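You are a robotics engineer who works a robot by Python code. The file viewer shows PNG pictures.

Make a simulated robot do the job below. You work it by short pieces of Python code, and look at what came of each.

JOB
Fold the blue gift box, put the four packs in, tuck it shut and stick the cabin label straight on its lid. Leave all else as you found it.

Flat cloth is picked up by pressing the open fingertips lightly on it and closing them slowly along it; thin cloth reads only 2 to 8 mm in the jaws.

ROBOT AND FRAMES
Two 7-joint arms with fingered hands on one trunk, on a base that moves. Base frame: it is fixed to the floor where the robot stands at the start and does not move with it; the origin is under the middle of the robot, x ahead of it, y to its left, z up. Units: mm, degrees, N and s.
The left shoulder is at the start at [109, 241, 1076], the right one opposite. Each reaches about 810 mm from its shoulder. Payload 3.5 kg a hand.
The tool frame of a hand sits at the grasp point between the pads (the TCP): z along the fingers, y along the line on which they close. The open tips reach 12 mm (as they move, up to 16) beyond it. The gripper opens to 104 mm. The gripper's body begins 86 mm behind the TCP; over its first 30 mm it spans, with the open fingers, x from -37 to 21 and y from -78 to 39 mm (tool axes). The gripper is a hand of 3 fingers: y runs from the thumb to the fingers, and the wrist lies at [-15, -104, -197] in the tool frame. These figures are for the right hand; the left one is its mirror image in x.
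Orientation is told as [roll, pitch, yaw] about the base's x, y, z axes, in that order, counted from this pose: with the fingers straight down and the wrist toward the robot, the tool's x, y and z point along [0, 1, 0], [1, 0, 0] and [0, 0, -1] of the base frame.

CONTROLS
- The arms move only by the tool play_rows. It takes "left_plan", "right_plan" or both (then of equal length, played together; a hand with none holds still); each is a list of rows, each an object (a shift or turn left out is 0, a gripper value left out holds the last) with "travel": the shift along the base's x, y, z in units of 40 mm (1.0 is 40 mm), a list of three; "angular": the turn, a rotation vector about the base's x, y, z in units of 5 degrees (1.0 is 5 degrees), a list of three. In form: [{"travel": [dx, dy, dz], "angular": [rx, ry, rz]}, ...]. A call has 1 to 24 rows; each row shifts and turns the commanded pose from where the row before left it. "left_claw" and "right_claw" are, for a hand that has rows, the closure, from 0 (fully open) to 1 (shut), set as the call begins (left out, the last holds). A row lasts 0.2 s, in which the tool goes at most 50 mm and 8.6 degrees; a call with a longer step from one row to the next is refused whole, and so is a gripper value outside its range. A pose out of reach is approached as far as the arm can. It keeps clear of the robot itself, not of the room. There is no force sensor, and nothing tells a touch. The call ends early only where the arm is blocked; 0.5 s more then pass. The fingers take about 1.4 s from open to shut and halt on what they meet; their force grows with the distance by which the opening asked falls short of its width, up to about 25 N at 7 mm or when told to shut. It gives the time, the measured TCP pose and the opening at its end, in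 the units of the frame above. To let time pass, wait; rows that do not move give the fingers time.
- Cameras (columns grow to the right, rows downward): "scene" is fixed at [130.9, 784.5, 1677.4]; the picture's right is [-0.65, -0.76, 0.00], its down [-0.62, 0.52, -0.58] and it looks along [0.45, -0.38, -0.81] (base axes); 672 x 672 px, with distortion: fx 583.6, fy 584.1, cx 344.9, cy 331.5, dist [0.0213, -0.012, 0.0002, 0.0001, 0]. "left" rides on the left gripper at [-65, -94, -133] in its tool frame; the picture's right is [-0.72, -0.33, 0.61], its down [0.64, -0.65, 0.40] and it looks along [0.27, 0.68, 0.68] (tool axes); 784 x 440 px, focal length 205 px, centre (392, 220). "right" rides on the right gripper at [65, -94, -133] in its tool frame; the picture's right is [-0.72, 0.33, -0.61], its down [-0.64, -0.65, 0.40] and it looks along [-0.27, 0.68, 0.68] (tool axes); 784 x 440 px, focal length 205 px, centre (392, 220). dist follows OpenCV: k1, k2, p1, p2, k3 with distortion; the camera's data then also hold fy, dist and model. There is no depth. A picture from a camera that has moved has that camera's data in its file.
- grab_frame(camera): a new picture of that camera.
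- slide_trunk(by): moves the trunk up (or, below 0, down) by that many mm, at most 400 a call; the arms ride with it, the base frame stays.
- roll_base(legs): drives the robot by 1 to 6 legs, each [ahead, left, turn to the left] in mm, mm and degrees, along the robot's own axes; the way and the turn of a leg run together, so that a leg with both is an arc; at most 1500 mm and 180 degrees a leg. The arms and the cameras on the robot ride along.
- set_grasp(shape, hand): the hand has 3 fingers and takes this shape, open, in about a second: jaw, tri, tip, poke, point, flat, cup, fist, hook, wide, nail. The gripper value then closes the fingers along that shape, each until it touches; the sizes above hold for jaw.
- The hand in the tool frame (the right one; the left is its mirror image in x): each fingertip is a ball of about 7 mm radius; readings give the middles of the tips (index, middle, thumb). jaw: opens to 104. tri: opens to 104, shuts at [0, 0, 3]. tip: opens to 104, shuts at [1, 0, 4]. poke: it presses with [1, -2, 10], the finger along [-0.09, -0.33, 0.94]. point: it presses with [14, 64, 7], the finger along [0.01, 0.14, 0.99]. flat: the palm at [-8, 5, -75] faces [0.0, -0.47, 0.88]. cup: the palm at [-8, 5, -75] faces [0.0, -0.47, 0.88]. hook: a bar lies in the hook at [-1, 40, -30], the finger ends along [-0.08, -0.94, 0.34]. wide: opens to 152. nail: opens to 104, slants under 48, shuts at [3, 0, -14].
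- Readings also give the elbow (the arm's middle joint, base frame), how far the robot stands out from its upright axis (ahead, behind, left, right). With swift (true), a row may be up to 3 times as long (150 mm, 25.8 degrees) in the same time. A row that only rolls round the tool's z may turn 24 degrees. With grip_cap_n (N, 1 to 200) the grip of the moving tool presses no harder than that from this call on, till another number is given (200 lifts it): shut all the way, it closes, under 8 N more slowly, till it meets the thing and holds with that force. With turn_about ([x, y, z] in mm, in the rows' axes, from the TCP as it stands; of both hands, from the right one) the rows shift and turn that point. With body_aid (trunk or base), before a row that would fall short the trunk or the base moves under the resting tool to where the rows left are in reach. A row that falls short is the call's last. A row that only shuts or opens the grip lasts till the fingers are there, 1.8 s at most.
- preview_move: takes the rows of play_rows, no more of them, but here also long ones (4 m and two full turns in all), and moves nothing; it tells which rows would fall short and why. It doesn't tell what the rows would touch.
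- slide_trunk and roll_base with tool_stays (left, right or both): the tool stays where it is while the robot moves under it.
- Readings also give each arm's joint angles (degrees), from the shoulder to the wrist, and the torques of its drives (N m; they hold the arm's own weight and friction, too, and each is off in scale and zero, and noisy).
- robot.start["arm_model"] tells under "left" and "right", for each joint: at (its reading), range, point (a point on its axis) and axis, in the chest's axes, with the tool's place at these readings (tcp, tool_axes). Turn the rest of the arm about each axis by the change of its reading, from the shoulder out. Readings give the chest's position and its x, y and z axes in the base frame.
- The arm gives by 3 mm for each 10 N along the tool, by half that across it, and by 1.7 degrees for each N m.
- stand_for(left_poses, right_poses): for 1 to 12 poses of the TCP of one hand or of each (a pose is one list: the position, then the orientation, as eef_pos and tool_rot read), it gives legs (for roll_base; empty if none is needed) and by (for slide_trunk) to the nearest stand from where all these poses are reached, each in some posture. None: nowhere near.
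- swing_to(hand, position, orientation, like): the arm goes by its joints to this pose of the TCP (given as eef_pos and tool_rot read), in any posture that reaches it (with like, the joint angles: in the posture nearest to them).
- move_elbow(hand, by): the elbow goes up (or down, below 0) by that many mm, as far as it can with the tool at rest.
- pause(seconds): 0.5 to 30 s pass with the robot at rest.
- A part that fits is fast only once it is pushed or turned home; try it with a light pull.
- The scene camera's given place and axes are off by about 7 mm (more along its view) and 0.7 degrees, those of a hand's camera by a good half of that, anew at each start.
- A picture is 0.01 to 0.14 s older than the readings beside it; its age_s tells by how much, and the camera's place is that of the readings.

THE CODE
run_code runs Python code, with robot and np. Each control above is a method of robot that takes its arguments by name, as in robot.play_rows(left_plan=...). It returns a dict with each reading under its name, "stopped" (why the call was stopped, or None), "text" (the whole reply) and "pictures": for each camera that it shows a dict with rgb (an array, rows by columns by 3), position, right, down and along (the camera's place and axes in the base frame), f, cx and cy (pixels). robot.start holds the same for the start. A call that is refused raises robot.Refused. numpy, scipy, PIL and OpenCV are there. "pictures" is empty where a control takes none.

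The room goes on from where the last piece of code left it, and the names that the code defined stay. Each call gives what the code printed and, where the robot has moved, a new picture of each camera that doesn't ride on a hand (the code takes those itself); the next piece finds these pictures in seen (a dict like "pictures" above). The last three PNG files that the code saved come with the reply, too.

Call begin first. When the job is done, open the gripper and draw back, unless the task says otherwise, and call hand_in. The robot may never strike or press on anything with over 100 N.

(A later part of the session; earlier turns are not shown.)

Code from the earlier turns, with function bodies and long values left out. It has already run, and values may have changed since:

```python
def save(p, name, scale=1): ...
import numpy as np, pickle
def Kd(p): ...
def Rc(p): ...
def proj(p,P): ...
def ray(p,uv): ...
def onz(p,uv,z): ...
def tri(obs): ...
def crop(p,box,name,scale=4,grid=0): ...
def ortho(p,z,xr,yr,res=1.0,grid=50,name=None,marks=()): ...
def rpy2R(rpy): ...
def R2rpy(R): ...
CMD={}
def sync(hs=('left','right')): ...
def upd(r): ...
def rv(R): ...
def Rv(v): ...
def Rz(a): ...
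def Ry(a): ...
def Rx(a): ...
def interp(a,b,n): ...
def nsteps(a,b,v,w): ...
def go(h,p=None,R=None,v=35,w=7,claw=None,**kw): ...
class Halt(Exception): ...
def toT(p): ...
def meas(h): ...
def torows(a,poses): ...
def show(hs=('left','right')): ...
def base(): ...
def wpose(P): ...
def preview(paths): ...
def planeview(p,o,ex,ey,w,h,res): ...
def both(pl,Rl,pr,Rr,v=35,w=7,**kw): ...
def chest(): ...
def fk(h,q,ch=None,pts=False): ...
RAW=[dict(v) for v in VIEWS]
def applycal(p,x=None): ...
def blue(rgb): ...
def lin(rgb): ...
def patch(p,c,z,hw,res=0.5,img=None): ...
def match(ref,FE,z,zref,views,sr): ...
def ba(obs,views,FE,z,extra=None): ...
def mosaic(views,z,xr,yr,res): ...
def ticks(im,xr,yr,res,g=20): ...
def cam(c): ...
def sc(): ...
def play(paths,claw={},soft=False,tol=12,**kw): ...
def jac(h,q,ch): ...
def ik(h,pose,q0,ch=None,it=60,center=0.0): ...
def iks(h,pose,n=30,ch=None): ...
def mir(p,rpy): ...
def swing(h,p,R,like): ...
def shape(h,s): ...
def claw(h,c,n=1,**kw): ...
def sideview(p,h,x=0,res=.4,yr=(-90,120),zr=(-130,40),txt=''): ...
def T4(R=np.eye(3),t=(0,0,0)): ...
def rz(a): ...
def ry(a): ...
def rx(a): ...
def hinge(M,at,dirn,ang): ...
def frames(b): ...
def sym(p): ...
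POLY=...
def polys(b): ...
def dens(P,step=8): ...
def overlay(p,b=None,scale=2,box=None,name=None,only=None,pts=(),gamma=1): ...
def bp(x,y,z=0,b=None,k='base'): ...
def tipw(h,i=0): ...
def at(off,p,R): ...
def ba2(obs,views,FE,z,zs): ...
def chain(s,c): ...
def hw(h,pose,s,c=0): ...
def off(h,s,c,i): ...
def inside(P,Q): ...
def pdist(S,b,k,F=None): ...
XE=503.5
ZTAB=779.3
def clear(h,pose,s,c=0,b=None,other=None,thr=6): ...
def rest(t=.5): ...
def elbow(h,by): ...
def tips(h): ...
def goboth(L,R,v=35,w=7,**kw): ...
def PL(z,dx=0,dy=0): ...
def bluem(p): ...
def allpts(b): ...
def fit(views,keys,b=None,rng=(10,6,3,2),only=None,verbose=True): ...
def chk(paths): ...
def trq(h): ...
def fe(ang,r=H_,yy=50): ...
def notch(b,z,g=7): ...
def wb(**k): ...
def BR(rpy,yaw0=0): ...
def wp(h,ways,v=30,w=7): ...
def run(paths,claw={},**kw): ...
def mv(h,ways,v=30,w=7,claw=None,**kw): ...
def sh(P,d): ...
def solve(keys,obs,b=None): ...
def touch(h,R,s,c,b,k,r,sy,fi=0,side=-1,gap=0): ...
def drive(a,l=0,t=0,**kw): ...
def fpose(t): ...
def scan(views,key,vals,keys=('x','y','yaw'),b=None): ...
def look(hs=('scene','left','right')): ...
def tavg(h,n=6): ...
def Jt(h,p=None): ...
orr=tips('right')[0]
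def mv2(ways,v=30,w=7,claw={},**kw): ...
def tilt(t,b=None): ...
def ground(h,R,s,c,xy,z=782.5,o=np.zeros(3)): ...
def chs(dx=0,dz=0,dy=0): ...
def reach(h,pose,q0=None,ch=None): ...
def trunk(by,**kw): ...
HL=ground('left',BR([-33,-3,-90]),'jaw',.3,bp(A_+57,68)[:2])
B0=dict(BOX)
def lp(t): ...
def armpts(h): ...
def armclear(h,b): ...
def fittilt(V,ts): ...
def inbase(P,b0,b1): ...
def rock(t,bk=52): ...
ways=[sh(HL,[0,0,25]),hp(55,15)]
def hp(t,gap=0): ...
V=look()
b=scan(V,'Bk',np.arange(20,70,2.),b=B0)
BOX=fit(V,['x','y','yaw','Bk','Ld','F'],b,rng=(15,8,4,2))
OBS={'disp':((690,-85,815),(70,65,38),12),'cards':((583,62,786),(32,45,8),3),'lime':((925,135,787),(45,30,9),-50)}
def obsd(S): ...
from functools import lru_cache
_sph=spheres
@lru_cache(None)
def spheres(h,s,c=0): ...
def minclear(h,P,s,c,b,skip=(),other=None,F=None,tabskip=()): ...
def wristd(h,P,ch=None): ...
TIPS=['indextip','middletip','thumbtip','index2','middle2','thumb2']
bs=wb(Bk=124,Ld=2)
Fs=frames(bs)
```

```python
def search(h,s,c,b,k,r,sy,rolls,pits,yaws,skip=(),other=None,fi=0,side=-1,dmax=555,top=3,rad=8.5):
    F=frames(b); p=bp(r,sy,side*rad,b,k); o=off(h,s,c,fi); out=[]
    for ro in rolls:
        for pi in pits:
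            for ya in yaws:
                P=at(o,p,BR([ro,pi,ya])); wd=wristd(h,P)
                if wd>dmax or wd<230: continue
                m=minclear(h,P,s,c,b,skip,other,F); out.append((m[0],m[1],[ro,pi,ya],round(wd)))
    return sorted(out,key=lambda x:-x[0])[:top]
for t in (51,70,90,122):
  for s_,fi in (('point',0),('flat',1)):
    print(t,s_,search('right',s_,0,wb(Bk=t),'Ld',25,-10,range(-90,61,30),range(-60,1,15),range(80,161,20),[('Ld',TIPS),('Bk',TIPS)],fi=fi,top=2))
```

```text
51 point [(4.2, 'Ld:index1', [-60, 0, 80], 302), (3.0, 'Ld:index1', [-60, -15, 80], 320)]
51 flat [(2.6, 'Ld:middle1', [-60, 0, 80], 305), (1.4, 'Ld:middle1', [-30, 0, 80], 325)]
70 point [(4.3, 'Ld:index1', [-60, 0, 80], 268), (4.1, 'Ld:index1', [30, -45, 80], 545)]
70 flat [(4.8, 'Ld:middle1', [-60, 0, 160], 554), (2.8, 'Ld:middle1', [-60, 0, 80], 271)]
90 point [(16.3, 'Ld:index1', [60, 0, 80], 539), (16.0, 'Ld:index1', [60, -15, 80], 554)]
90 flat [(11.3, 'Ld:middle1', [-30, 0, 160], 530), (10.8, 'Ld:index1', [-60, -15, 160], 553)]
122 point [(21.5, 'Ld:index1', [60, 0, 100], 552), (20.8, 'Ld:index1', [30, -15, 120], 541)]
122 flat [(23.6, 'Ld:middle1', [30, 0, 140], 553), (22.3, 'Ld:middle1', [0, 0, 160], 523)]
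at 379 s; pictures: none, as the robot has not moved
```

```python
bs=wb(Bk=121,Ld=1); Fs=frames(bs); out=[]
for s_,c_ in (('jaw',.4),('jaw',.7),('jaw',1)):
  for xx in (-18,-10):
    for yaw in range(-80,-9,10):
      for roll in range(10,45,5):
        for pit in ((0,) if c_<1 else (-10,0,10,20)):
            P=ground('left',BR([roll,pit,yaw]),s_,c_,bp(xx,-65)[:2])
            m=minclear('left',P,s_,c_,bs,[('base',TIPS)],F=Fs,tabskip=TIPS); out.append((m,s_,c_,xx,[roll,pit,yaw],round(wristd('left',P))))
for o in sorted(out,key=lambda o:-o[0][0])[:8]: print(o)
for t in (48,60,75,90,105,121):
    print(t,search('right','point',0,wb(Bk=t),'Bk',80,-100,range(-75,46,15),range(-60,1,15),range(70,141,10),[('*',['indextip'])],top=3,rad=9.5))
```

```text
((9.4, 'F:palm'), 'jaw', 1, -10, [40, 20, -40], 425)
((9.1, 'DR:palm'), 'jaw', 1, -18, [40, 20, -30], 442)
((8.1, 'F:palm'), 'jaw', 1, -10, [35, 10, -40], 395)
((8.0, 'F:palm'), 'jaw', 1, -10, [15, -10, -60], 315)
((7.9, 'Tk:wrist'), 'jaw', 1, -10, [30, 10, -50], 371)
((7.4, 'F:thumb0'), 'jaw', 1, -10, [25, 0, -50], 344)
((7.3, 'F:palm'), 'jaw', 1, -18, [35, 10, -30], 412)
((7.2, 'F:thumb0'), 'jaw', 1, -18, [30, 10, -40], 384)
48 [(-6.2, 'DR:index1', [15, -45, 80], 543), (-6.6, 'DR:middle0', [-60, -15, 140], 518), (-6.8, 'DR:index1', [-15, -45, 100], 527)]
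60 [(1.2, 'DR:palm', [30, -30, 80], 544), (-1.2, 'DR:thumbtip', [30, -15, 90], 552), (-2.4, 'DR:index0', [0, -45, 100], 551)]
75 [(3.6, 'Ld:index2', [45, -15, 80], 547), (3.6, 'Ld:index2', [45, 0, 80], 531), (2.9, 'Ld:index2', [30, 0, 100], 540)]
90 [(4.9, 'Ld:index2', [45, 0, 90], 539), (4.6, 'Ld:index2', [45, 0, 80], 510), (4.5, 'Ld:index2', [45, -15, 80], 527)]
105 [(6.0, 'Ld:index2', [45, 0, 100], 544), (5.7, 'Ld:index2', [45, 0, 90], 519), (5.6, 'Bk:index2', [45, -15, 90], 538)]
121 [(6.5, 'Bk:index2', [45, 0, 110], 547), (6.4, 'Bk:index2', [45, 0, 100], 525), (6.3, 'Bk:index2', [30, -15, 120], 550)]
at 379 s; pictures: none, as the robot has not moved
```

```python
def sched(t,ts,vals): return [float(np.interp(t,ts,[v[i] for v in vals])) for i in range(len(vals[0]))]
HL=ground('left',BR([32,8,-45]),'jaw',1,bp(-10,-68)[:2]); SLh=hw('left',HL,'jaw',1)
print(minclear('left',HL,'jaw',1,wb(Bk=121),[('base',TIPS)],tabskip=TIPS),reach('left',HL))
def bkp(t,d=9.5,yy=-98):
    return at(orr,bp(80,yy,-d,wb(Bk=t),'Bk'),BR(sched(t,[51,65,80,100,121],[[25,-35,85],[35,-25,85],[42,-10,85],[42,0,95],[38,0,105]])))
for d,yy in ((30,-200),(30,-150),(30,-98),(22,-98),(16,-98)):
    P=bkp(51,d,yy); print(d,yy,P[0],minclear('right',P,'point',0,BOX,other=SLh),reach('right',P))
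for t in (56,62,70,80,100,121):
    P=bkp(t); print(t,P[0],clear('right',P,'point',0,wb(Bk=t),SLh),reach('right',P))
up=[sh(CMD['left'],[0,0,15]),(np.array([535,420,900.]),BR([20,5,-60])),sh(HL,[-20,0,50]),HL]
for P in wp('left',up,v=25): print(P[0],minclear('left',P,'jaw',1,BOX))
print(chk({'left':wp('left',up)}))
rw=[(np.array([640,120,950.]),BR([15,-35,75])),sh(bkp(51,30,-215),[0,0,30]),bkp(51,30,-200),bkp(51,30)]
for P in wp('right',rw,v=40): print(P[0],minclear('right',P,'point',0,BOX))
print(chk({'right':wp('right',rw+[bkp(t) for t in range(56,122,5)])}))
```

```text
(7.7, 'F:thumb0') q[  69   -6 -103  110   18 -107   53] e0 m8
30 -200 [702.7 176.4 783.4] (-15.0, 'table:wrist') q[ 66  31 -66  25 -40 102  81] e26 m13
30 -150 [703.3 226.4 783.4] (5.7, 'table:wrist') q[ 70  16 -66   3 -44 108  75] e13 m1
30 -98 [704.  278.4 783.4] (14.5, 'table:middle2') q[ 68  16 -68  14 -40  99  80] e1 m12
22 -98 [697.8 278.5 788.5] (7.2, 'DR:palm') q[ 67  23 -74  28 -33  93  84] e0 m22
16 -98 [693.1 278.5 792.2] (1.6, 'DR:palm') q[ 67  26 -75  35 -32  90  85] e0 m25
56 [682.4 276.6 803.7] Bk:indextip/0.3 Ld:index2/0.1 BR:thumbtip/3.7 DR:palm/-0.3 q[ 68  29 -78  42 -33  88  92] e0 m27
62 [675.  274.4 812. ] Bk:indextip/0.1 Ld:index2/0.7 DR:thumbtip/1.3 q[ 71  30 -81  44 -34  89  97] e0 m26
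70 [664.4 271.  823.9] Bk:indextip/-0.1 Ld:indextip/0.5 DR:thumbtip/2.6 q[ 74  31 -85  49 -35  88 106] e0 m27
80 [650.3 267.2 838.6] Bk:indextip/-0.2 Ld:indextip/0.3 DR:index2/4.6 q[ 79  33 -91  56 -37  86 118] e0 m29
100 [633.3 266.7 852.7] Bk:indextip/-0.4 Ld:indextip/-0.0 DR:indextip/5.3 q[-66 147  41  65  -8  79 105] e99 m0
121 [615.9 270.6 846.4] Bk:indextip/-0.3 Ld:indextip/-0.1 DR:indextip/4.8 q[-66 147  43  71 -16  78 102] e95 m0
[549.  483.5 806.3] (13.6, 'base:indextip')
[546.2 470.8 825.1] (31.9, 'base:indextip')
[543.4 458.1 843.8] (50.1, 'base:indextip')
[540.6 445.4 862.5] (53.8, 'F:thumb1')
[537.8 432.7 881.3] (57.6, 'F:thumb2')
[535. 420. 900.] (64.0, 'F:indextip')
[530.5 405.  886.6] (52.5, 'F:thumb2')
[526.1 390.  873.3] (40.4, 'F:thumb1')
[521.6 375.  859.9] (27.8, 'F:thumb1')
[517.1 360.  846.6] (14.7, 'F:thumb1')
[523.8 360.  829.9] (10.2, 'F:thumb1')
[530.4 360.  813.2] (9.1, 'F:thumb0')
[537.1 360.  796.6] (0.8, 'base:indextip')
left hand would fall short: row 5, 6, 7, 8, 9 (row 5: the arm would meet the robot's body; short by 10.0 mm and 3.0 degrees; the last pose is in reach with the trunk moved by 50.0 mm; with body_aid the robot looks for a place from which the rows are in reach)
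left fingertips at the last pose, as now bent (base frame): [[439.0, 483.0, 784.0], [446.0, 496.0, 793.0], [366.0, 528.0, 799.0]]
[573.3 103.3 983.3] (187.0, 'table:wrist')
[586.7 106.7 976.7] (171.1, 'table:wrist')
[600. 110. 970.] (157.6, 'table:wrist')
[613.3 113.3 963.3] (147.3, 'table:wrist')
[626.7 116.7 956.7] (139.9, 'table:wrist')
[640. 120. 950.] (131.4, 'DR:indextip')
[655.6 130.3 915.9] (97.2, 'table:wrist')
[671.2 140.7 881.7] (62.6, 'table:wrist')
[686.9 151.  847.6] (29.7, 'table:wrist')
[702.5 161.4 813.4] (1.3, 'table:wrist')
[702.7 176.4 783.4] (-15.0, 'table:wrist')
[703.1 210.4 783.4] (-4.7, 'table:wrist')
[703.5 244.4 783.4] (14.5, 'table:middle2')
[704.  278.4 783.4] (14.5, 'table:middle2')
right hand would fall short: row 6, 7, 8, 9 (row 6: the arm is stretched; short by 18.0 mm and 2.0 degrees; another posture of the arm reaches the last pose; with body_aid the robot looks for a place from which the rows are in reach)
right fingertips at the last pose, as now bent (base frame): [[462.0, 492.0, 853.0], [545.0, 462.0, 884.0], [490.0, 472.0, 877.0]]
at 379 s; pictures: scene
```

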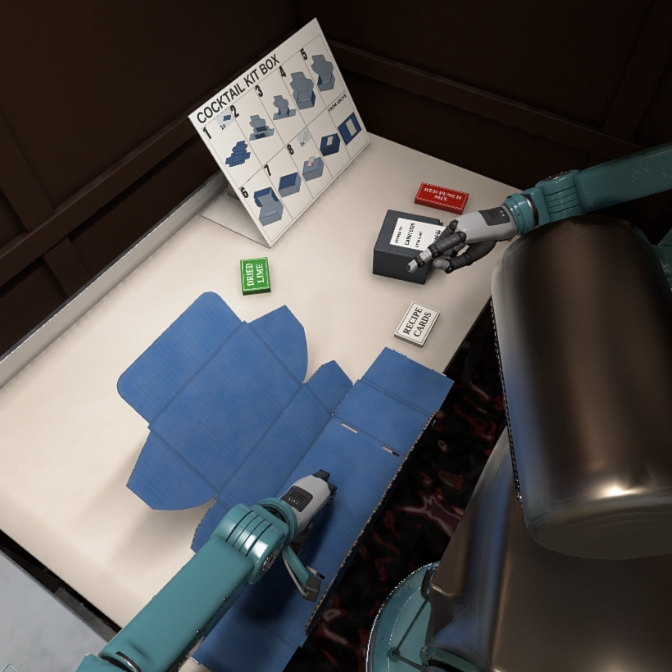

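```python
CV=[applycal(v) for v in RAW]
for i,v in enumerate(CV): print(i,v['cam'],v['position'],proj(v,[690,-85,850]))
crop(CV[0],(360,170,550,360),'a.png',7,10)
crop(CV[2],(180,130,430,310),'b.png',6,10)
crop(CV[1],(460,0,720,200),'c.png',6,10)
```

```text
0 scene [ 357.6  695.3 1684.4] [408.5 231.8]
1 left [ 359.1  285.9 1206.4] [506.3  87.4]
2 right [ 380.9   -0.1 1192. ] [339.  183.3]
3 left [ 443.7  209.5 1287.4] [1012.3  153.9]
4 left [ 409.9  148.7 1256.3] [495.3 154.8]
5 left [ 535.5  325.5 1257.4] [764.6  67. ]
6 right [ 538.   102.  1287.4] [352.9 309.8]
7 left [ 534.6  546.8 1256.7] [1025.3 -116.7]
8 right [ 538.1  320.6 1288.4] [420. 356.]
9 right [ 651.6  133.  1217.8] [342.  399.5]
10 right [ 777.2  -12.  1161.3] [210.9 539.4]
11 right [ 848.   -68.3 1088.5] [219.5 697.7]
12 right [ 541.6  185.1 1188. ] [408.9 327.5]
13 left [ 545.9  495.2 1137. ] [1196.  -300.5]
14 right [ 542.   295.5 1140.6] [464.2 354.3]
15 left [ 606.9  557.4 1034.8] [10476.1 -7056. ]
16 right [ 600.9  233.6 1038.4] [496.1 383.3]
17 left [ 689.9  511.3 1050.5] [-10000. -10000.]
18 right [ 709.3  293.9 1056.6] [520.5 377.1]
19 left [523.1 516.  995.7] [ 774.9 -280.7]
20 right [ 539.3  293.6 1002.9] [558.7 467.2]
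at 379 s; pictures: a.png, b.png, c.png
```

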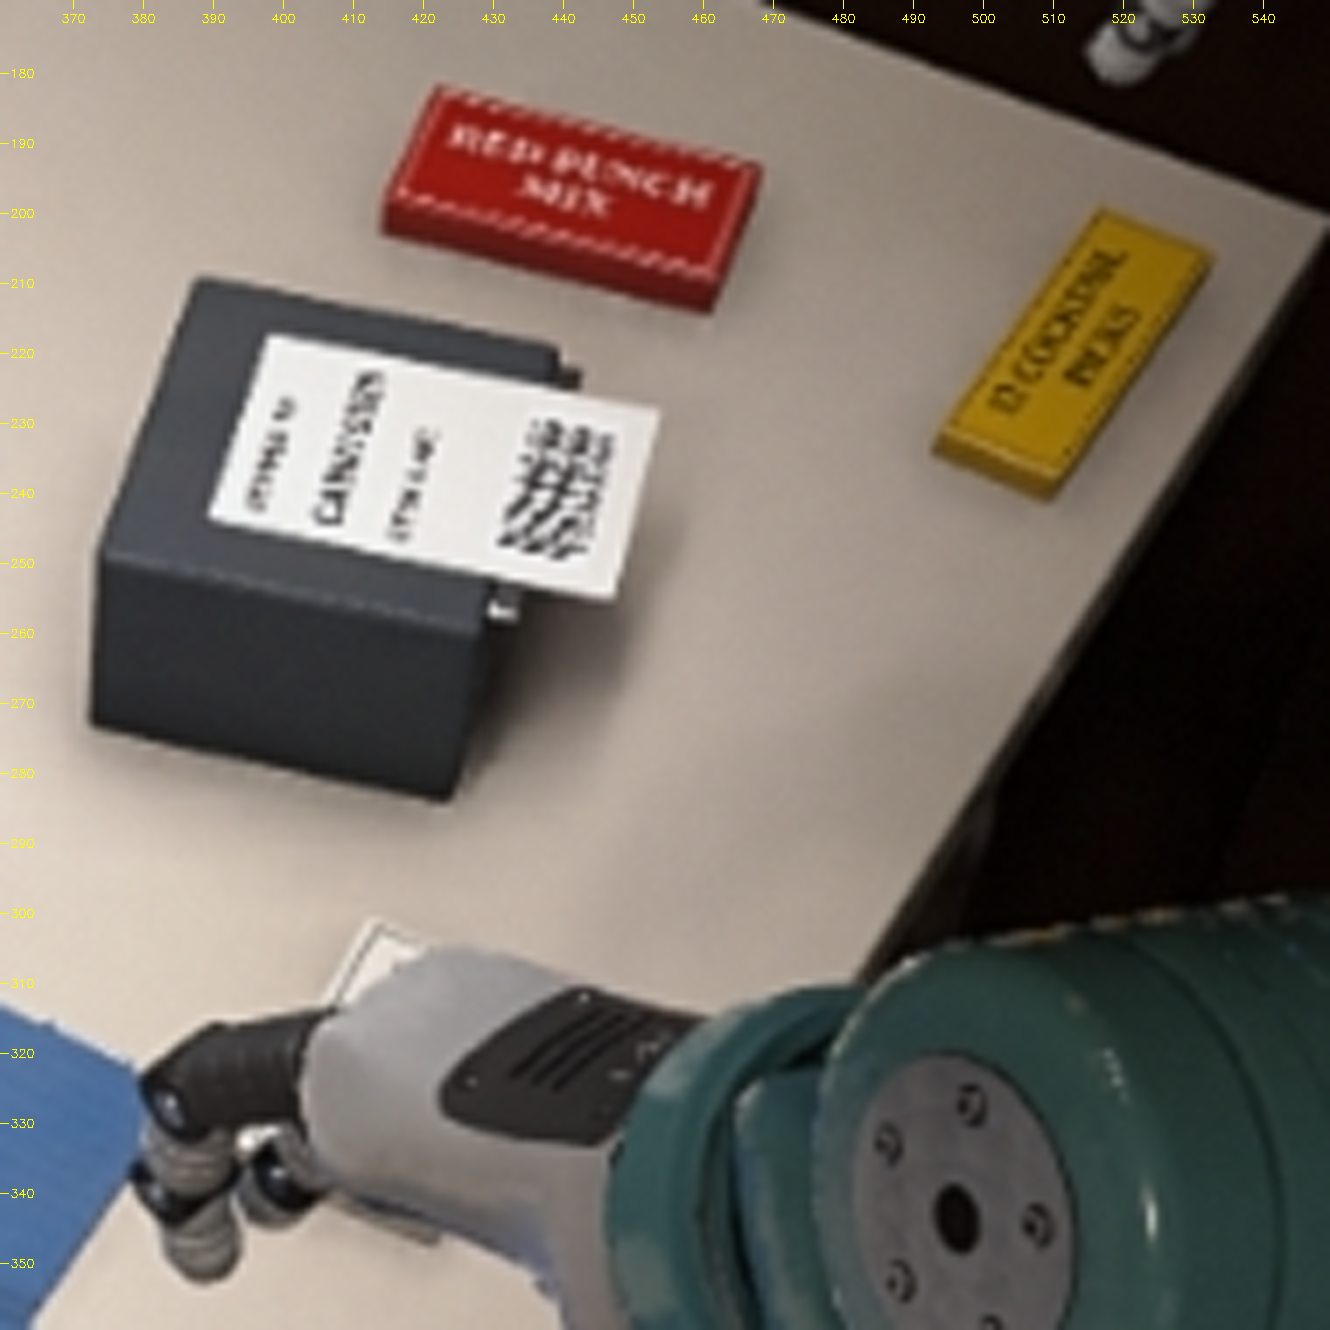

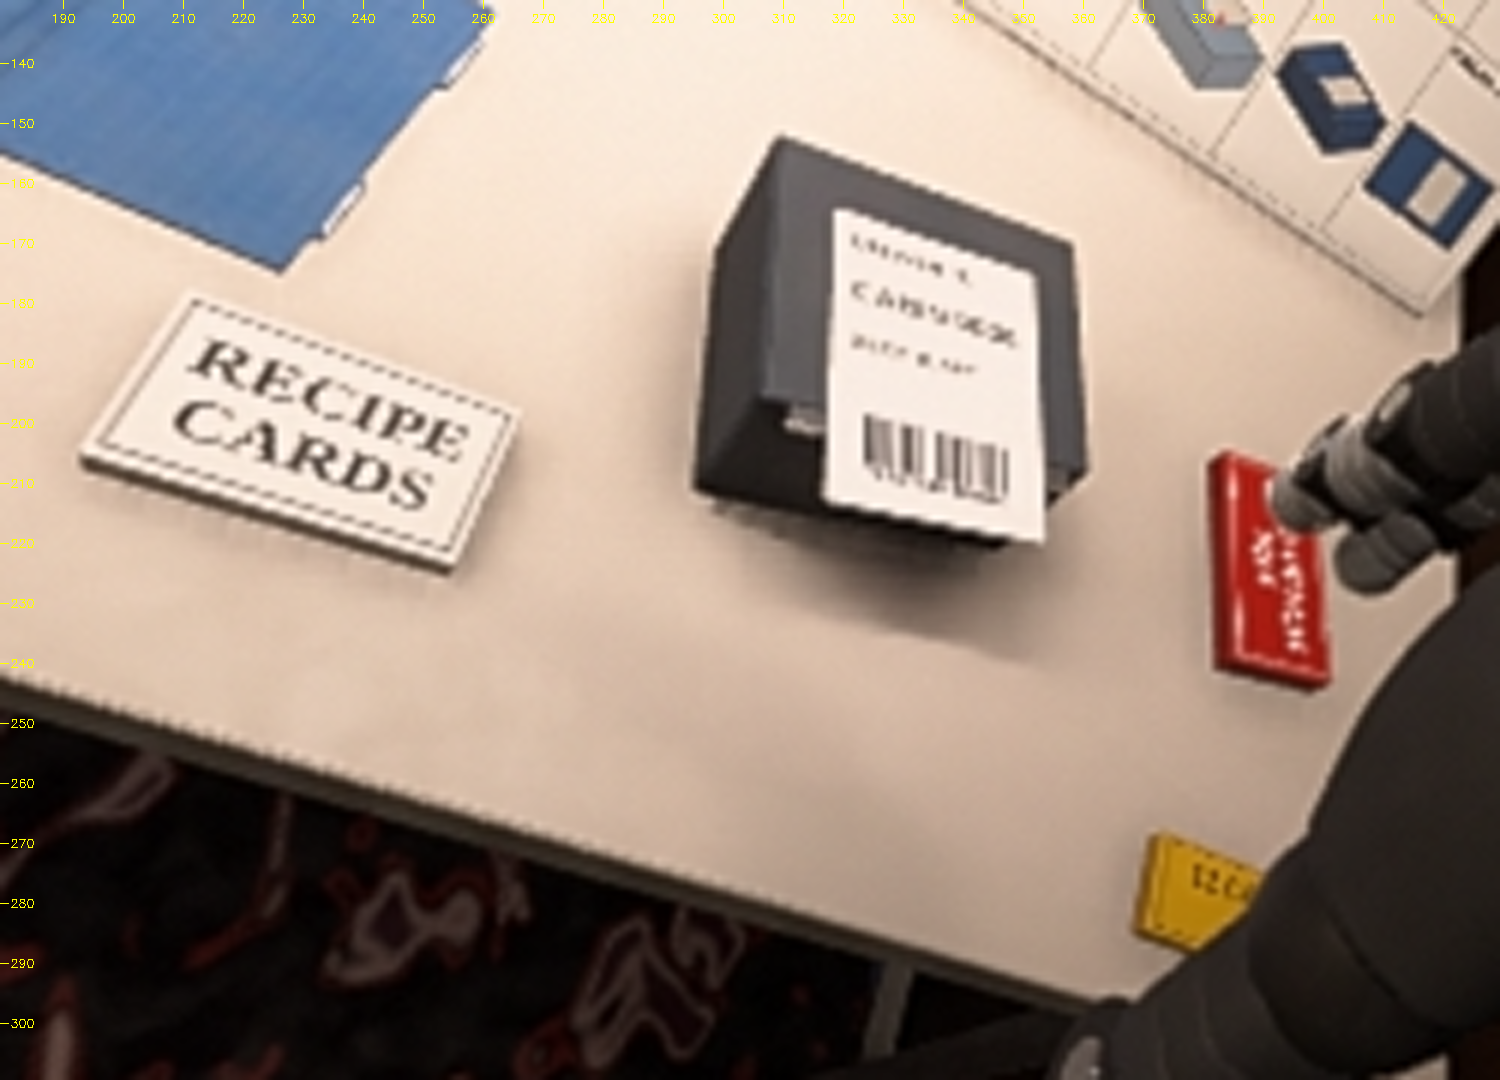

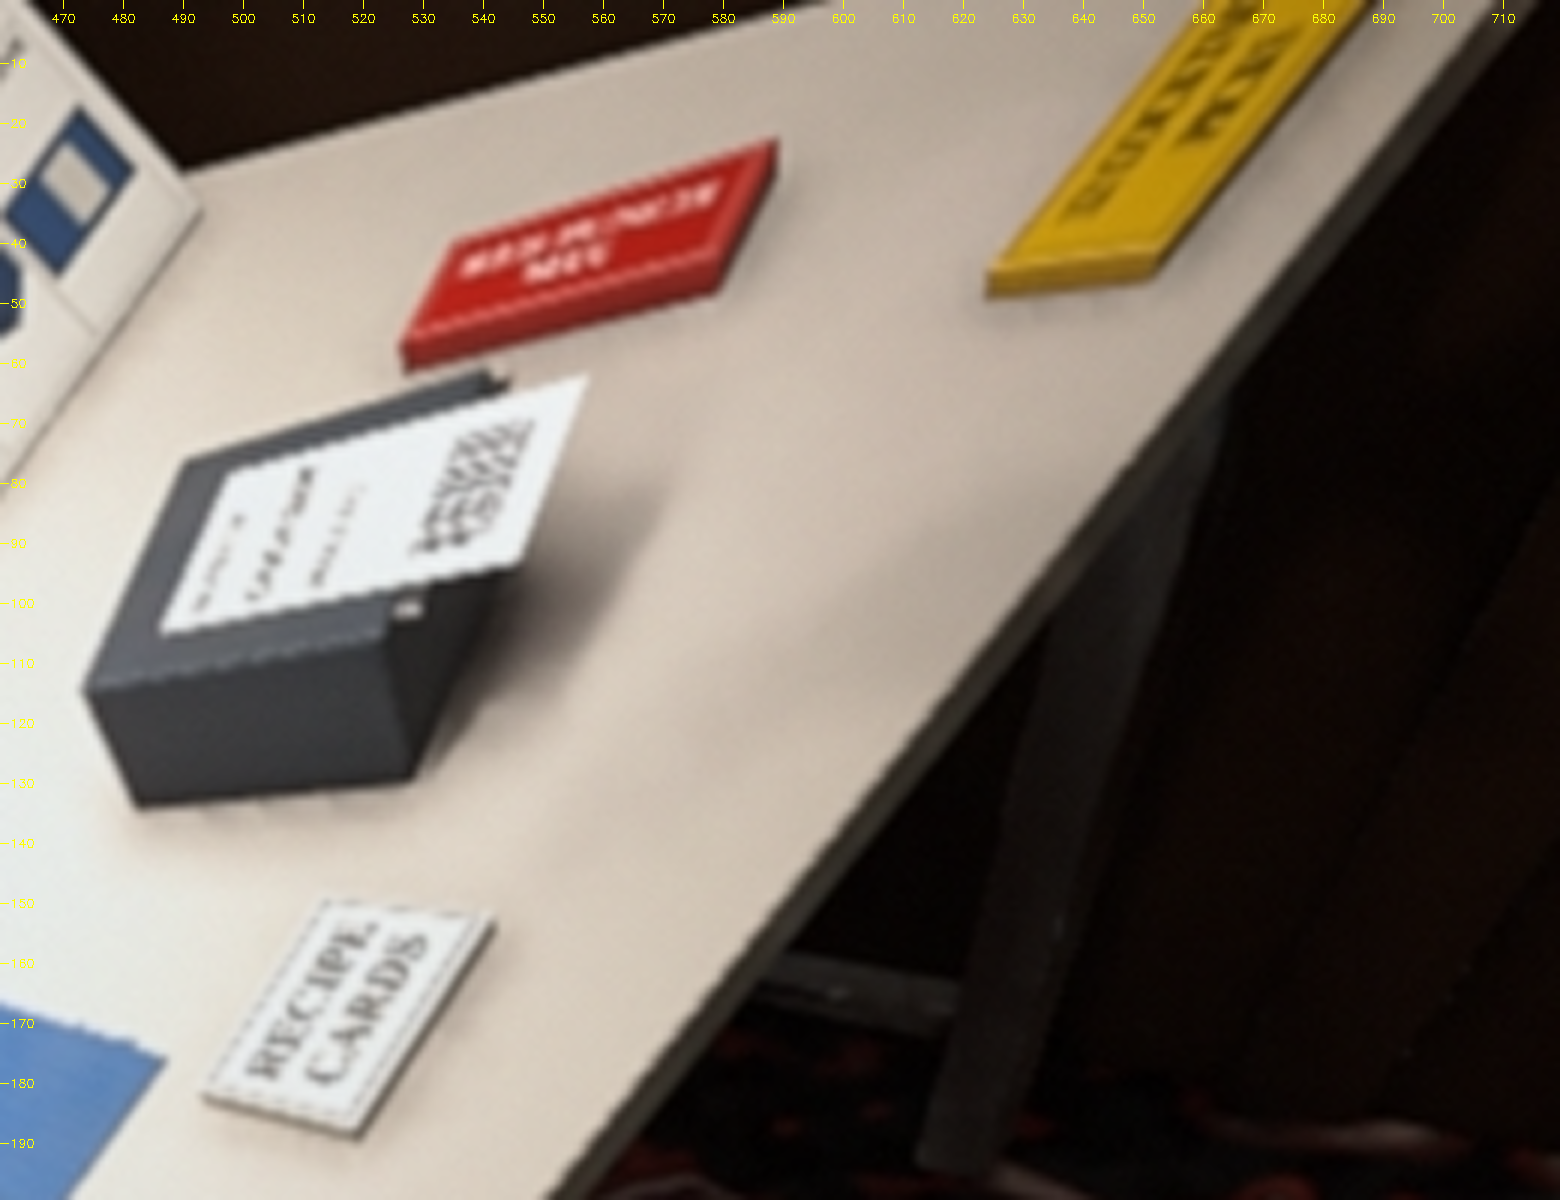

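```python
def cs(u,v): return (CV[0],(360+u/7-.5,170+v/7-.5))
def cr(u,v): return (CV[2],(180+u/6-.5,130+v/6-.5))
def cl(u,v): return (CV[1],(460+u/6-.5,v/6-.5))
PT={'disp_bl':[cs(102,550),cr(780,135),cl(82,690)],'disp_br':[cs(196,275),cr(1075,242),cl(185,460)],'disp_fl':[cs(480,632),cr(760,400),cl(385,635)],'disp_fr':[cs(558,345),cr(1088,468),cl(490,368)],
'lab_bl':[cs(208,518),cr(833,208),cl(160,634)],'lab_br':[cs(268,334),cr(1037,272),cl(230,473)],'lab_fl':[cs(613,600),cr(823,500),cl(520,565)],'lab_fr':[cs(661,408),cr(1044,543),cl(589,372)],
'red1':[cs(386,203),cr(1222,450),cl(402,343)],'red2':[cs(715,283),cr(1228,668),cl(715,258)],'red3':[cs(765,163),cr(1332,680),cl(779,136)],'red4':[cs(437,83),cl(452,238)],
'yel1':[cs(938,432),cr(1157,832),cl(988,272)],'yel2':[cs(1056,478),cr(1145,932),cl(1155,252)],
'card1':[cs(375,916),cr(522,410),cl(325,897)],'card2':[cr(455,565),cl(496,915)],'card3':[cr(80,455),cl(356,1130)],'card4':[cr(192,290),cl(201,1094)]}
X={k:tri(v) for k,v in PT.items()}
for k,v in X.items(): print(k,v)
print(onz(CV[0],cs(1103,207)[1],791),onz(CV[0],cs(1215,256)[1],791))
```

```text
disp_bl (array([724. ,  -6.7, 853.4]), [1.2, 0.6, 1.4])
disp_br (array([ 756.6, -119.4,  851.9]), [0.7, 1.2, 1.8])
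disp_fl (array([620.4, -35.1, 852.8]), [1.4, 1.0, 1.0])
disp_fr (array([ 652.1, -145.3,  854.6]), [0.4, 1.4, 1.7])
lab_bl (array([704.2, -31.4, 855.6]), [0.8, 0.5, 0.9])
lab_br (array([ 725.7, -106. ,  855.8]), [1.0, 1.5, 1.6])
lab_fl (array([594.4, -62.7, 854.2]), [1.3, 0.6, 1.5])
lab_fr (array([ 614.8, -135.7,  855.9]), [0.9, 0.6, 0.7])
red1 (array([ 748.3, -236.1,  795.4]), [1.3, 0.8, 1.8])
red2 (array([ 643.9, -259.4,  791.5]), [1.2, 2.7, 1.7])
red3 (array([ 653. , -311.3,  797.3]), [0.5, 1.3, 1.5])
red4 (array([ 762.2, -297. ,  793.1]), [0.2, 0.2])
yel1 (array([ 558.4, -235.6,  791.1]), [1.0, 0.6, 0.9])
yel2 (array([ 521.1, -239. ,  787.7]), [0.9, 0.9, 0.1])
card1 (array([617.2,  22.8, 792.6]), [0.8, 0.9, 1.6])
card2 (array([560.3,  17.8, 791.3]), [0.8, 0.8])
card3 (array([553.6, 104.3, 791.1]), [0.3, 0.3])
card4 (array([611.1, 108.8, 790.1]), [1.6, 1.6])
[ 554.6 -355.9  791. ] [ 516.  -352.9  791. ]
at 379 s; pictures: none, as the robot has not moved
```

```python
OBS={'disp':((688,-76.6,816),(55,59,38),16),'label':((660,-84,855),(58,39,2),16),'cards':((585.5,63.5,785),(29,44,7),5),'lime':((925,135,787),(45,30,9),-50),'red':((702,-276,787),(55,30,8),13),'yel':((537,-296,785),(20,60,6),-2)}
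mv('left',[sh(CMD['left'],[0,0,15])],v=8); mv('left',[(np.array([540,560,930.]),BR([0,0,-60]))])
drive(0,-120); show()
def bkp(t,d=9.5,yy=-98,r=80,dp=0):
    e=sched(t,[51,65,80,100,121],[[22,-35,85],[33,-25,85],[40,-10,85],[40,0,95],[36,0,105]]); e[1]+=dp
    return at(orr,bp(r,yy,-d,wb(Bk=t),'Bk'),BR(e))
up=[(np.array([535,420,900.]),BR([20,5,-60])),sh(HL,[-20,0,50]),HL]
print(chk({'left':wp('left',up)}))
rw=[bkp(51,-60,-200,92,15),bkp(51,-10,-185,92,12),bkp(51,15,-160,88,5),bkp(51,26,-130,82),bkp(51,24)]
for P in wp('right',rw,v=25): print(P[0],minclear('right',P,'point',0,BOX),round(wristd('right',P)))
print(chk({'right':wp('right',rw+[bkp(t) for t in range(56,122,5)])}))
```

```text
left hand would fall short: row 5 (row 5: joint 4 at its end (1 is at the shoulder); short by 18.0 mm and 3.0 degrees; the last pose is in reach with the trunk moved by 50.0 mm; with body_aid the robot looks for a place from which the rows are in reach)
left fingertips at the last pose, as now bent (base frame): [[374.0, 663.0, 926.0], [386.0, 675.0, 926.0], [314.0, 727.0, 927.0]]
Traceback (most recent call last):
  File "code56", line 3, in <module>
    mv('left',[sh(CMD['left'],[0,0,15])],v=8); mv('left',[(np.array([540,560,930.]),BR([0,0,-60]))])
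                                               ~~^^^^^^^^^^^^^^^^^^^^^^^^^^^^^^^^^^^^^^^^^^^^^^^^^^^
  File "code35", line 10, in mv
    def mv(h,ways,v=30,w=7,claw=None,**kw): return run({h:wp(h,ways,v,w)},{h:claw},**kw)
                                                   ~~~^^^^^^^^^^^^^^^^^^^^^^^^^^^^^^^^^^
  File "code35", line 8, in run
    if t!='ok': print(t); raise Halt('preview')
                          ^^^^^^^^^^^^^^^^^^^^^
Halt: preview
at 380 s; pictures: scene
```

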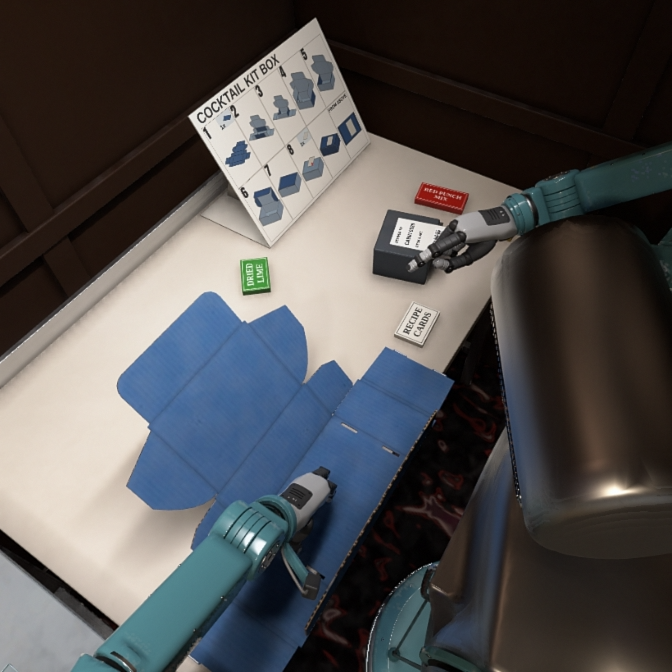

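```python
mv('left',[(np.array([575,530,900.]),BR([0,0,-80]))])
drive(0,-120); show()
def bkp(t,d=9.5,yy=-98,r=80,dp=0):
    e=sched(t,[51,65,80,100,121],[[22,-35,85],[33,-25,85],[40,-10,85],[40,0,95],[36,0,105]]); e[1]+=dp
    return at(orr,bp(r,yy,-d,wb(Bk=t),'Bk'),BR(e))
up=[(np.array([545,380,890.]),BR([20,5,-60])),sh(HL,[-15,0,50]),HL]
print(chk({'left':wp('left',up)}))
rw=[bkp(51,-60,-200,92,15),bkp(51,-10,-185,92,12),bkp(51,15,-160,88,5),bkp(51,26,-130,82),bkp(51,24)]
for P in wp('right',rw,v=25): print(P[0],minclear('right',P,'point',0,BOX),round(wristd('right',P)))
print(chk({'right':wp('right',rw+[bkp(t) for t in range(56,122,5)])}))
```

```text
base (array([197.9, 306.3]), 0.3999999999999986) 
left pos [574.9 411.8 900.5] rpy [  0.    0.2 -81.1] err [0. 0. 0.] [0. 0. 0.] open 72.1 q [ 116   51 -119  130   92  -34   -8] elb [ 486.  765. 1191.]
right pos [559.8 -17.3 989. ] rpy [  0.  -40.1  48.8] err [0. 0. 0.] [0. 0. 0.] open 95.9 q [ 52 118 -76 129  26  38  47] elb [ 211. -218. 1237.]
left hand would fall short: row 4, 5, 6, 8 (row 4: joint 4 at its end (1 is at the shoulder); short by 5.0 mm and 3.0 degrees; the last pose is in reach with the trunk moved by 50.0 mm; with body_aid the robot looks for a place from which the rows are in reach)
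left fingertips at the last pose, as now bent (base frame): [[439.0, 483.0, 784.0], [448.0, 495.0, 793.0], [366.0, 527.0, 800.0]]
[567.8   1.3 976.5] (143.3, 'table:middle2') 308
[575.8  19.8 964. ] (136.4, 'table:middle2') 316
[583.7  38.4 951.5] (128.0, 'table:middle2') 326
[591.7  56.9 939. ] (124.0, 'table:middle2') 339
[599.7  75.4 926.5] (122.5, 'table:wrist') 353
[607.7  94.  914. ] (114.4, 'table:wrist') 371
[615.7 112.5 901.5] (106.1, 'table:wrist') 390
[623.7 131.1 889. ] (98.4, 'table:wrist') 411
[631.7 149.6 876.4] (78.1, 'BR:indextip') 435
[639.6 168.2 863.9] (59.6, 'BR:indextip') 460
[652.7 173.5 852.5] (43.8, 'BR:indextip') 476
[665.8 178.8 841. ] (29.1, 'BR:indextip') 493
[678.8 184.1 829.5] (17.1, 'BR:indextip') 509
[687.7 198.5 816.8] (7.2, 'BR:indextip') 525
[696.5 212.8 804. ] (9.5, 'BR:indextip') 542
[699.2 229.4 796. ] (12.7, 'BR:indextip') 551
[701.9 246.  788. ] (14.9, 'DR:index1') 560
[700.7 262.1 787.9] (10.3, 'DR:index0') 559
[699.5 278.1 787.7] (5.9, 'DR:palm') 558
ok
at 383 s; pictures: scene
```

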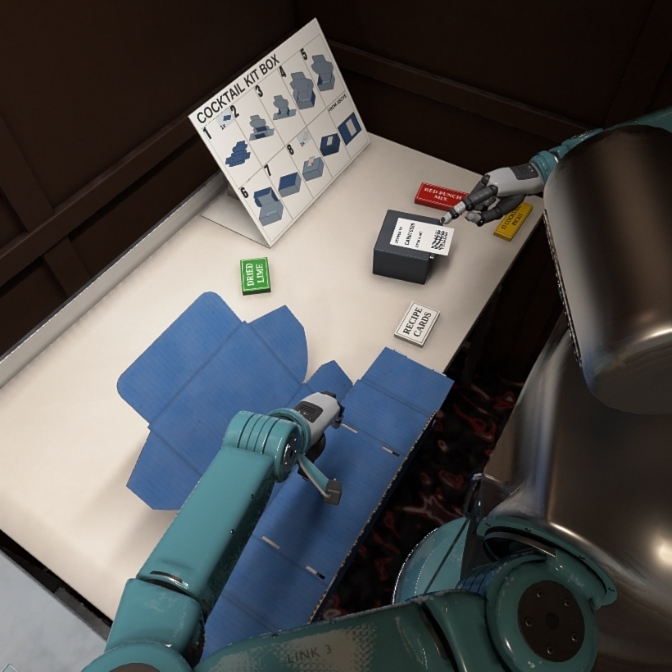

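```python
mv('left',[sh(CMD['left'],[15,0,15])])
drive(-25,15,20); show()
up=[(np.array([530,400,900.]),BR([20,5,-55])),sh(HL,[-15,0,50]),HL]
print(chk({'left':wp('left',up)}))
print(chk({'right':wp('right',rw+[bkp(t) for t in range(56,122,5)])}))
for q,m,e in iks('left',HL): print(q.round(),round(m),e.round())
```

```text
base (array([172.2, 319.5]), 20.299999999999997) 
left pos [504.6 550.2 914.6] rpy [ -0.    0.2 -60.9] err [0. 0. 0.] [0. 0. 0.] open 72.1 q [ 117   50 -117  127   98  -36  -12] elb [ 284.  846. 1193.]
right pos [622.2 136.  988.9] rpy [  0.2 -40.   68.8] err [0. 0. 0.] [0. 0. 0.] open 95.9 q [ 52 118 -76 129  26  38  47] elb [ 361. -168. 1234.]
left hand would fall short: row 7, 8, 9 (row 7: the arm would meet the robot's body; short by 12.0 mm and 3.0 degrees; another posture of the arm reaches the last pose; with body_aid the robot looks for a place from which the rows are in reach)
left fingertips at the last pose, as now bent (base frame): [[438.0, 483.0, 785.0], [447.0, 495.0, 794.0], [365.0, 528.0, 801.0]]
ok
[ 40.  -0. -79. 113.  -5. -95.   4.] 20 [322. 598. 889.]
[ 24.  -5. -67. 113. -17. -92. -14.] 18 [261. 549. 860.]
[  98.  -12. -122.  113. -147.   78. -115.] 11 [ 468.  592. 1120.]
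at 385 s; pictures: scene
```

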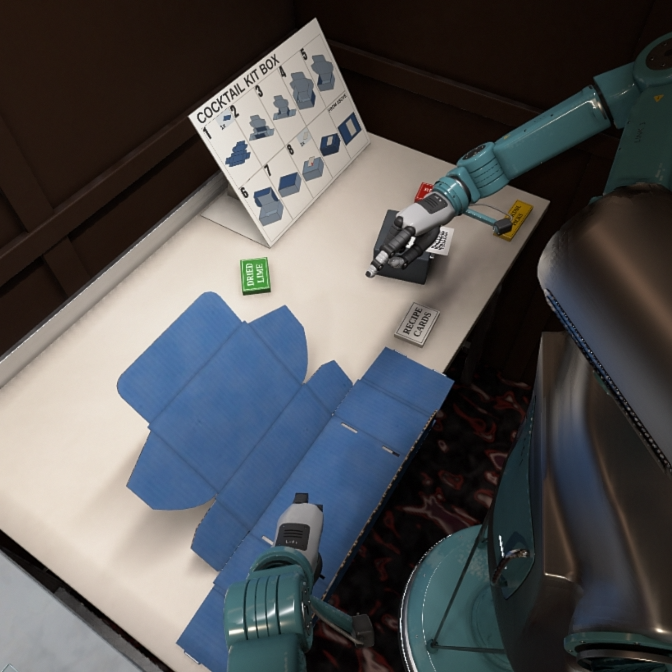

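```python
drive(-35,0,0)
for rpy in ([32,8,-45],[30,10,-50],[25,0,-50],[15,-10,-60],[35,15,-45]):
    H=ground('left',BR(rpy),'jaw',1,bp(-10,-68)[:2])
    print(rpy,minclear('left',H,'jaw',1,wb(Bk=121),[('base',TIPS)],tabskip=TIPS),chk({'left':wp('left',[(np.array([530,400,900.]),BR([20,5,-55])),sh(H,[-15,0,50]),H])})[:120])
print(chk({'right':wp('right',rw+[bkp(t) for t in range(56,122,5)])}), wristd('right',rw[-1]))
```

```text
base (array([135.4, 302.9]), 20.4) 
[32, 8, -45] (7.7, 'F:thumb0') ok
[30, 10, -50] (10.2, 'F:thumb0') ok
[25, 0, -50] (7.4, 'F:thumb0') ok
[15, -10, -60] (8.0, 'F:palm') ok
[35, 15, -45] (10.4, 'F:thumb0') ok
ok 542.4360476315674
at 386 s; pictures: scene
```

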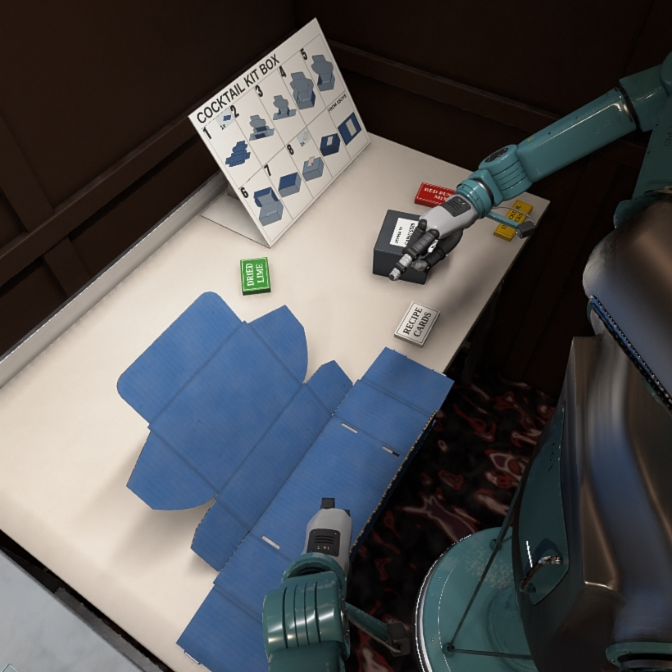

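```python
HL=ground('left',BR([30,10,-50]),'jaw',1,bp(-10,-72)[:2])
mv('left',[(np.array([530,400,900.]),BR([20,5,-55])),sh(HL,[-15,0,50]),sh(HL,[0,0,10])],claw=1)
for dz in (1,-3,-5):
    mv('left',[sh(HL,[0,0,dz])],v=5); rest(); print(dz,meas('left')[0]-CMD['left'][0],tipw('left',0),trq('left'))
show(['left']); print([armclear('left',wb(Bk=t)) for t in (90,110,121)])
orr=tips('right')[0]; print(orr)
mv('right',rw[:1]); mv('right',rw[1:],v=12); rest(); V=look(); overlay(V[2],name='a.png')
mv('right',[bkp(51,16)]+[bkp(t) for t in range(54,91,4)],v=8); rest(); show()
V=look(); BOX=fit(V,['x','y','yaw','Bk','Ld'],wb(Bk=88),rng=(12,8,4,2)); overlay(V[2],name='b.png'); overlay(V[1],name='c.png')
```

```text
1 [0.2 1.8 1.3] [535.5 355.  792.9] [ 9.1 -1.9  6.4  2.6]
-3 [0.6 1.3 4.8] [535.3 354.7 792.9] [ 6.4 -1.8  3.8  2.7]
-5 [1.1 1.4 6.8] [535.8 354.8 792.9] [ 5.1 -1.6  2.2  2.2]
left pos [538.2 357.4 798.4] rpy [ 30.2   9.7 -50.5] err [1.1 1.4 6.8] [-0.1 -0.3  0.2] open 0.2 q [  88   -2 -111  108   31  -74   42] elb [ 420.  626. 1074.]
[(86, 'F'), (57, 'Tk'), (0, 'Tk')]
[14.3 61.6  0.3]
left pos [538.1 357.2 798.3] rpy [ 30.2   9.7 -50.5] err [1.  1.2 6.7] [-0.1 -0.3  0.2] open 0.2 q [  88   -2 -111  108   31  -74   42] elb [ 420.  626. 1074.]
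right pos [644.8 267.9 846.9] rpy [40.1 -4.8 88.8] err [ 1.1 -0.1  0.5] [-0.2  0.1 -0.5] open 0.3 q [ 63  44 -59  68 -59  85 137] elb [ 549.   -1. 1021.]
x=546.7(0.1) y=425.6(0.1) yaw=-0.6(0.0) Bk=87.0(0.2) Ld=-0.7(0.3) n [267, 93, 239] med 0.6
at 403 s; pictures: scene, a.png, b.png, c.png
```

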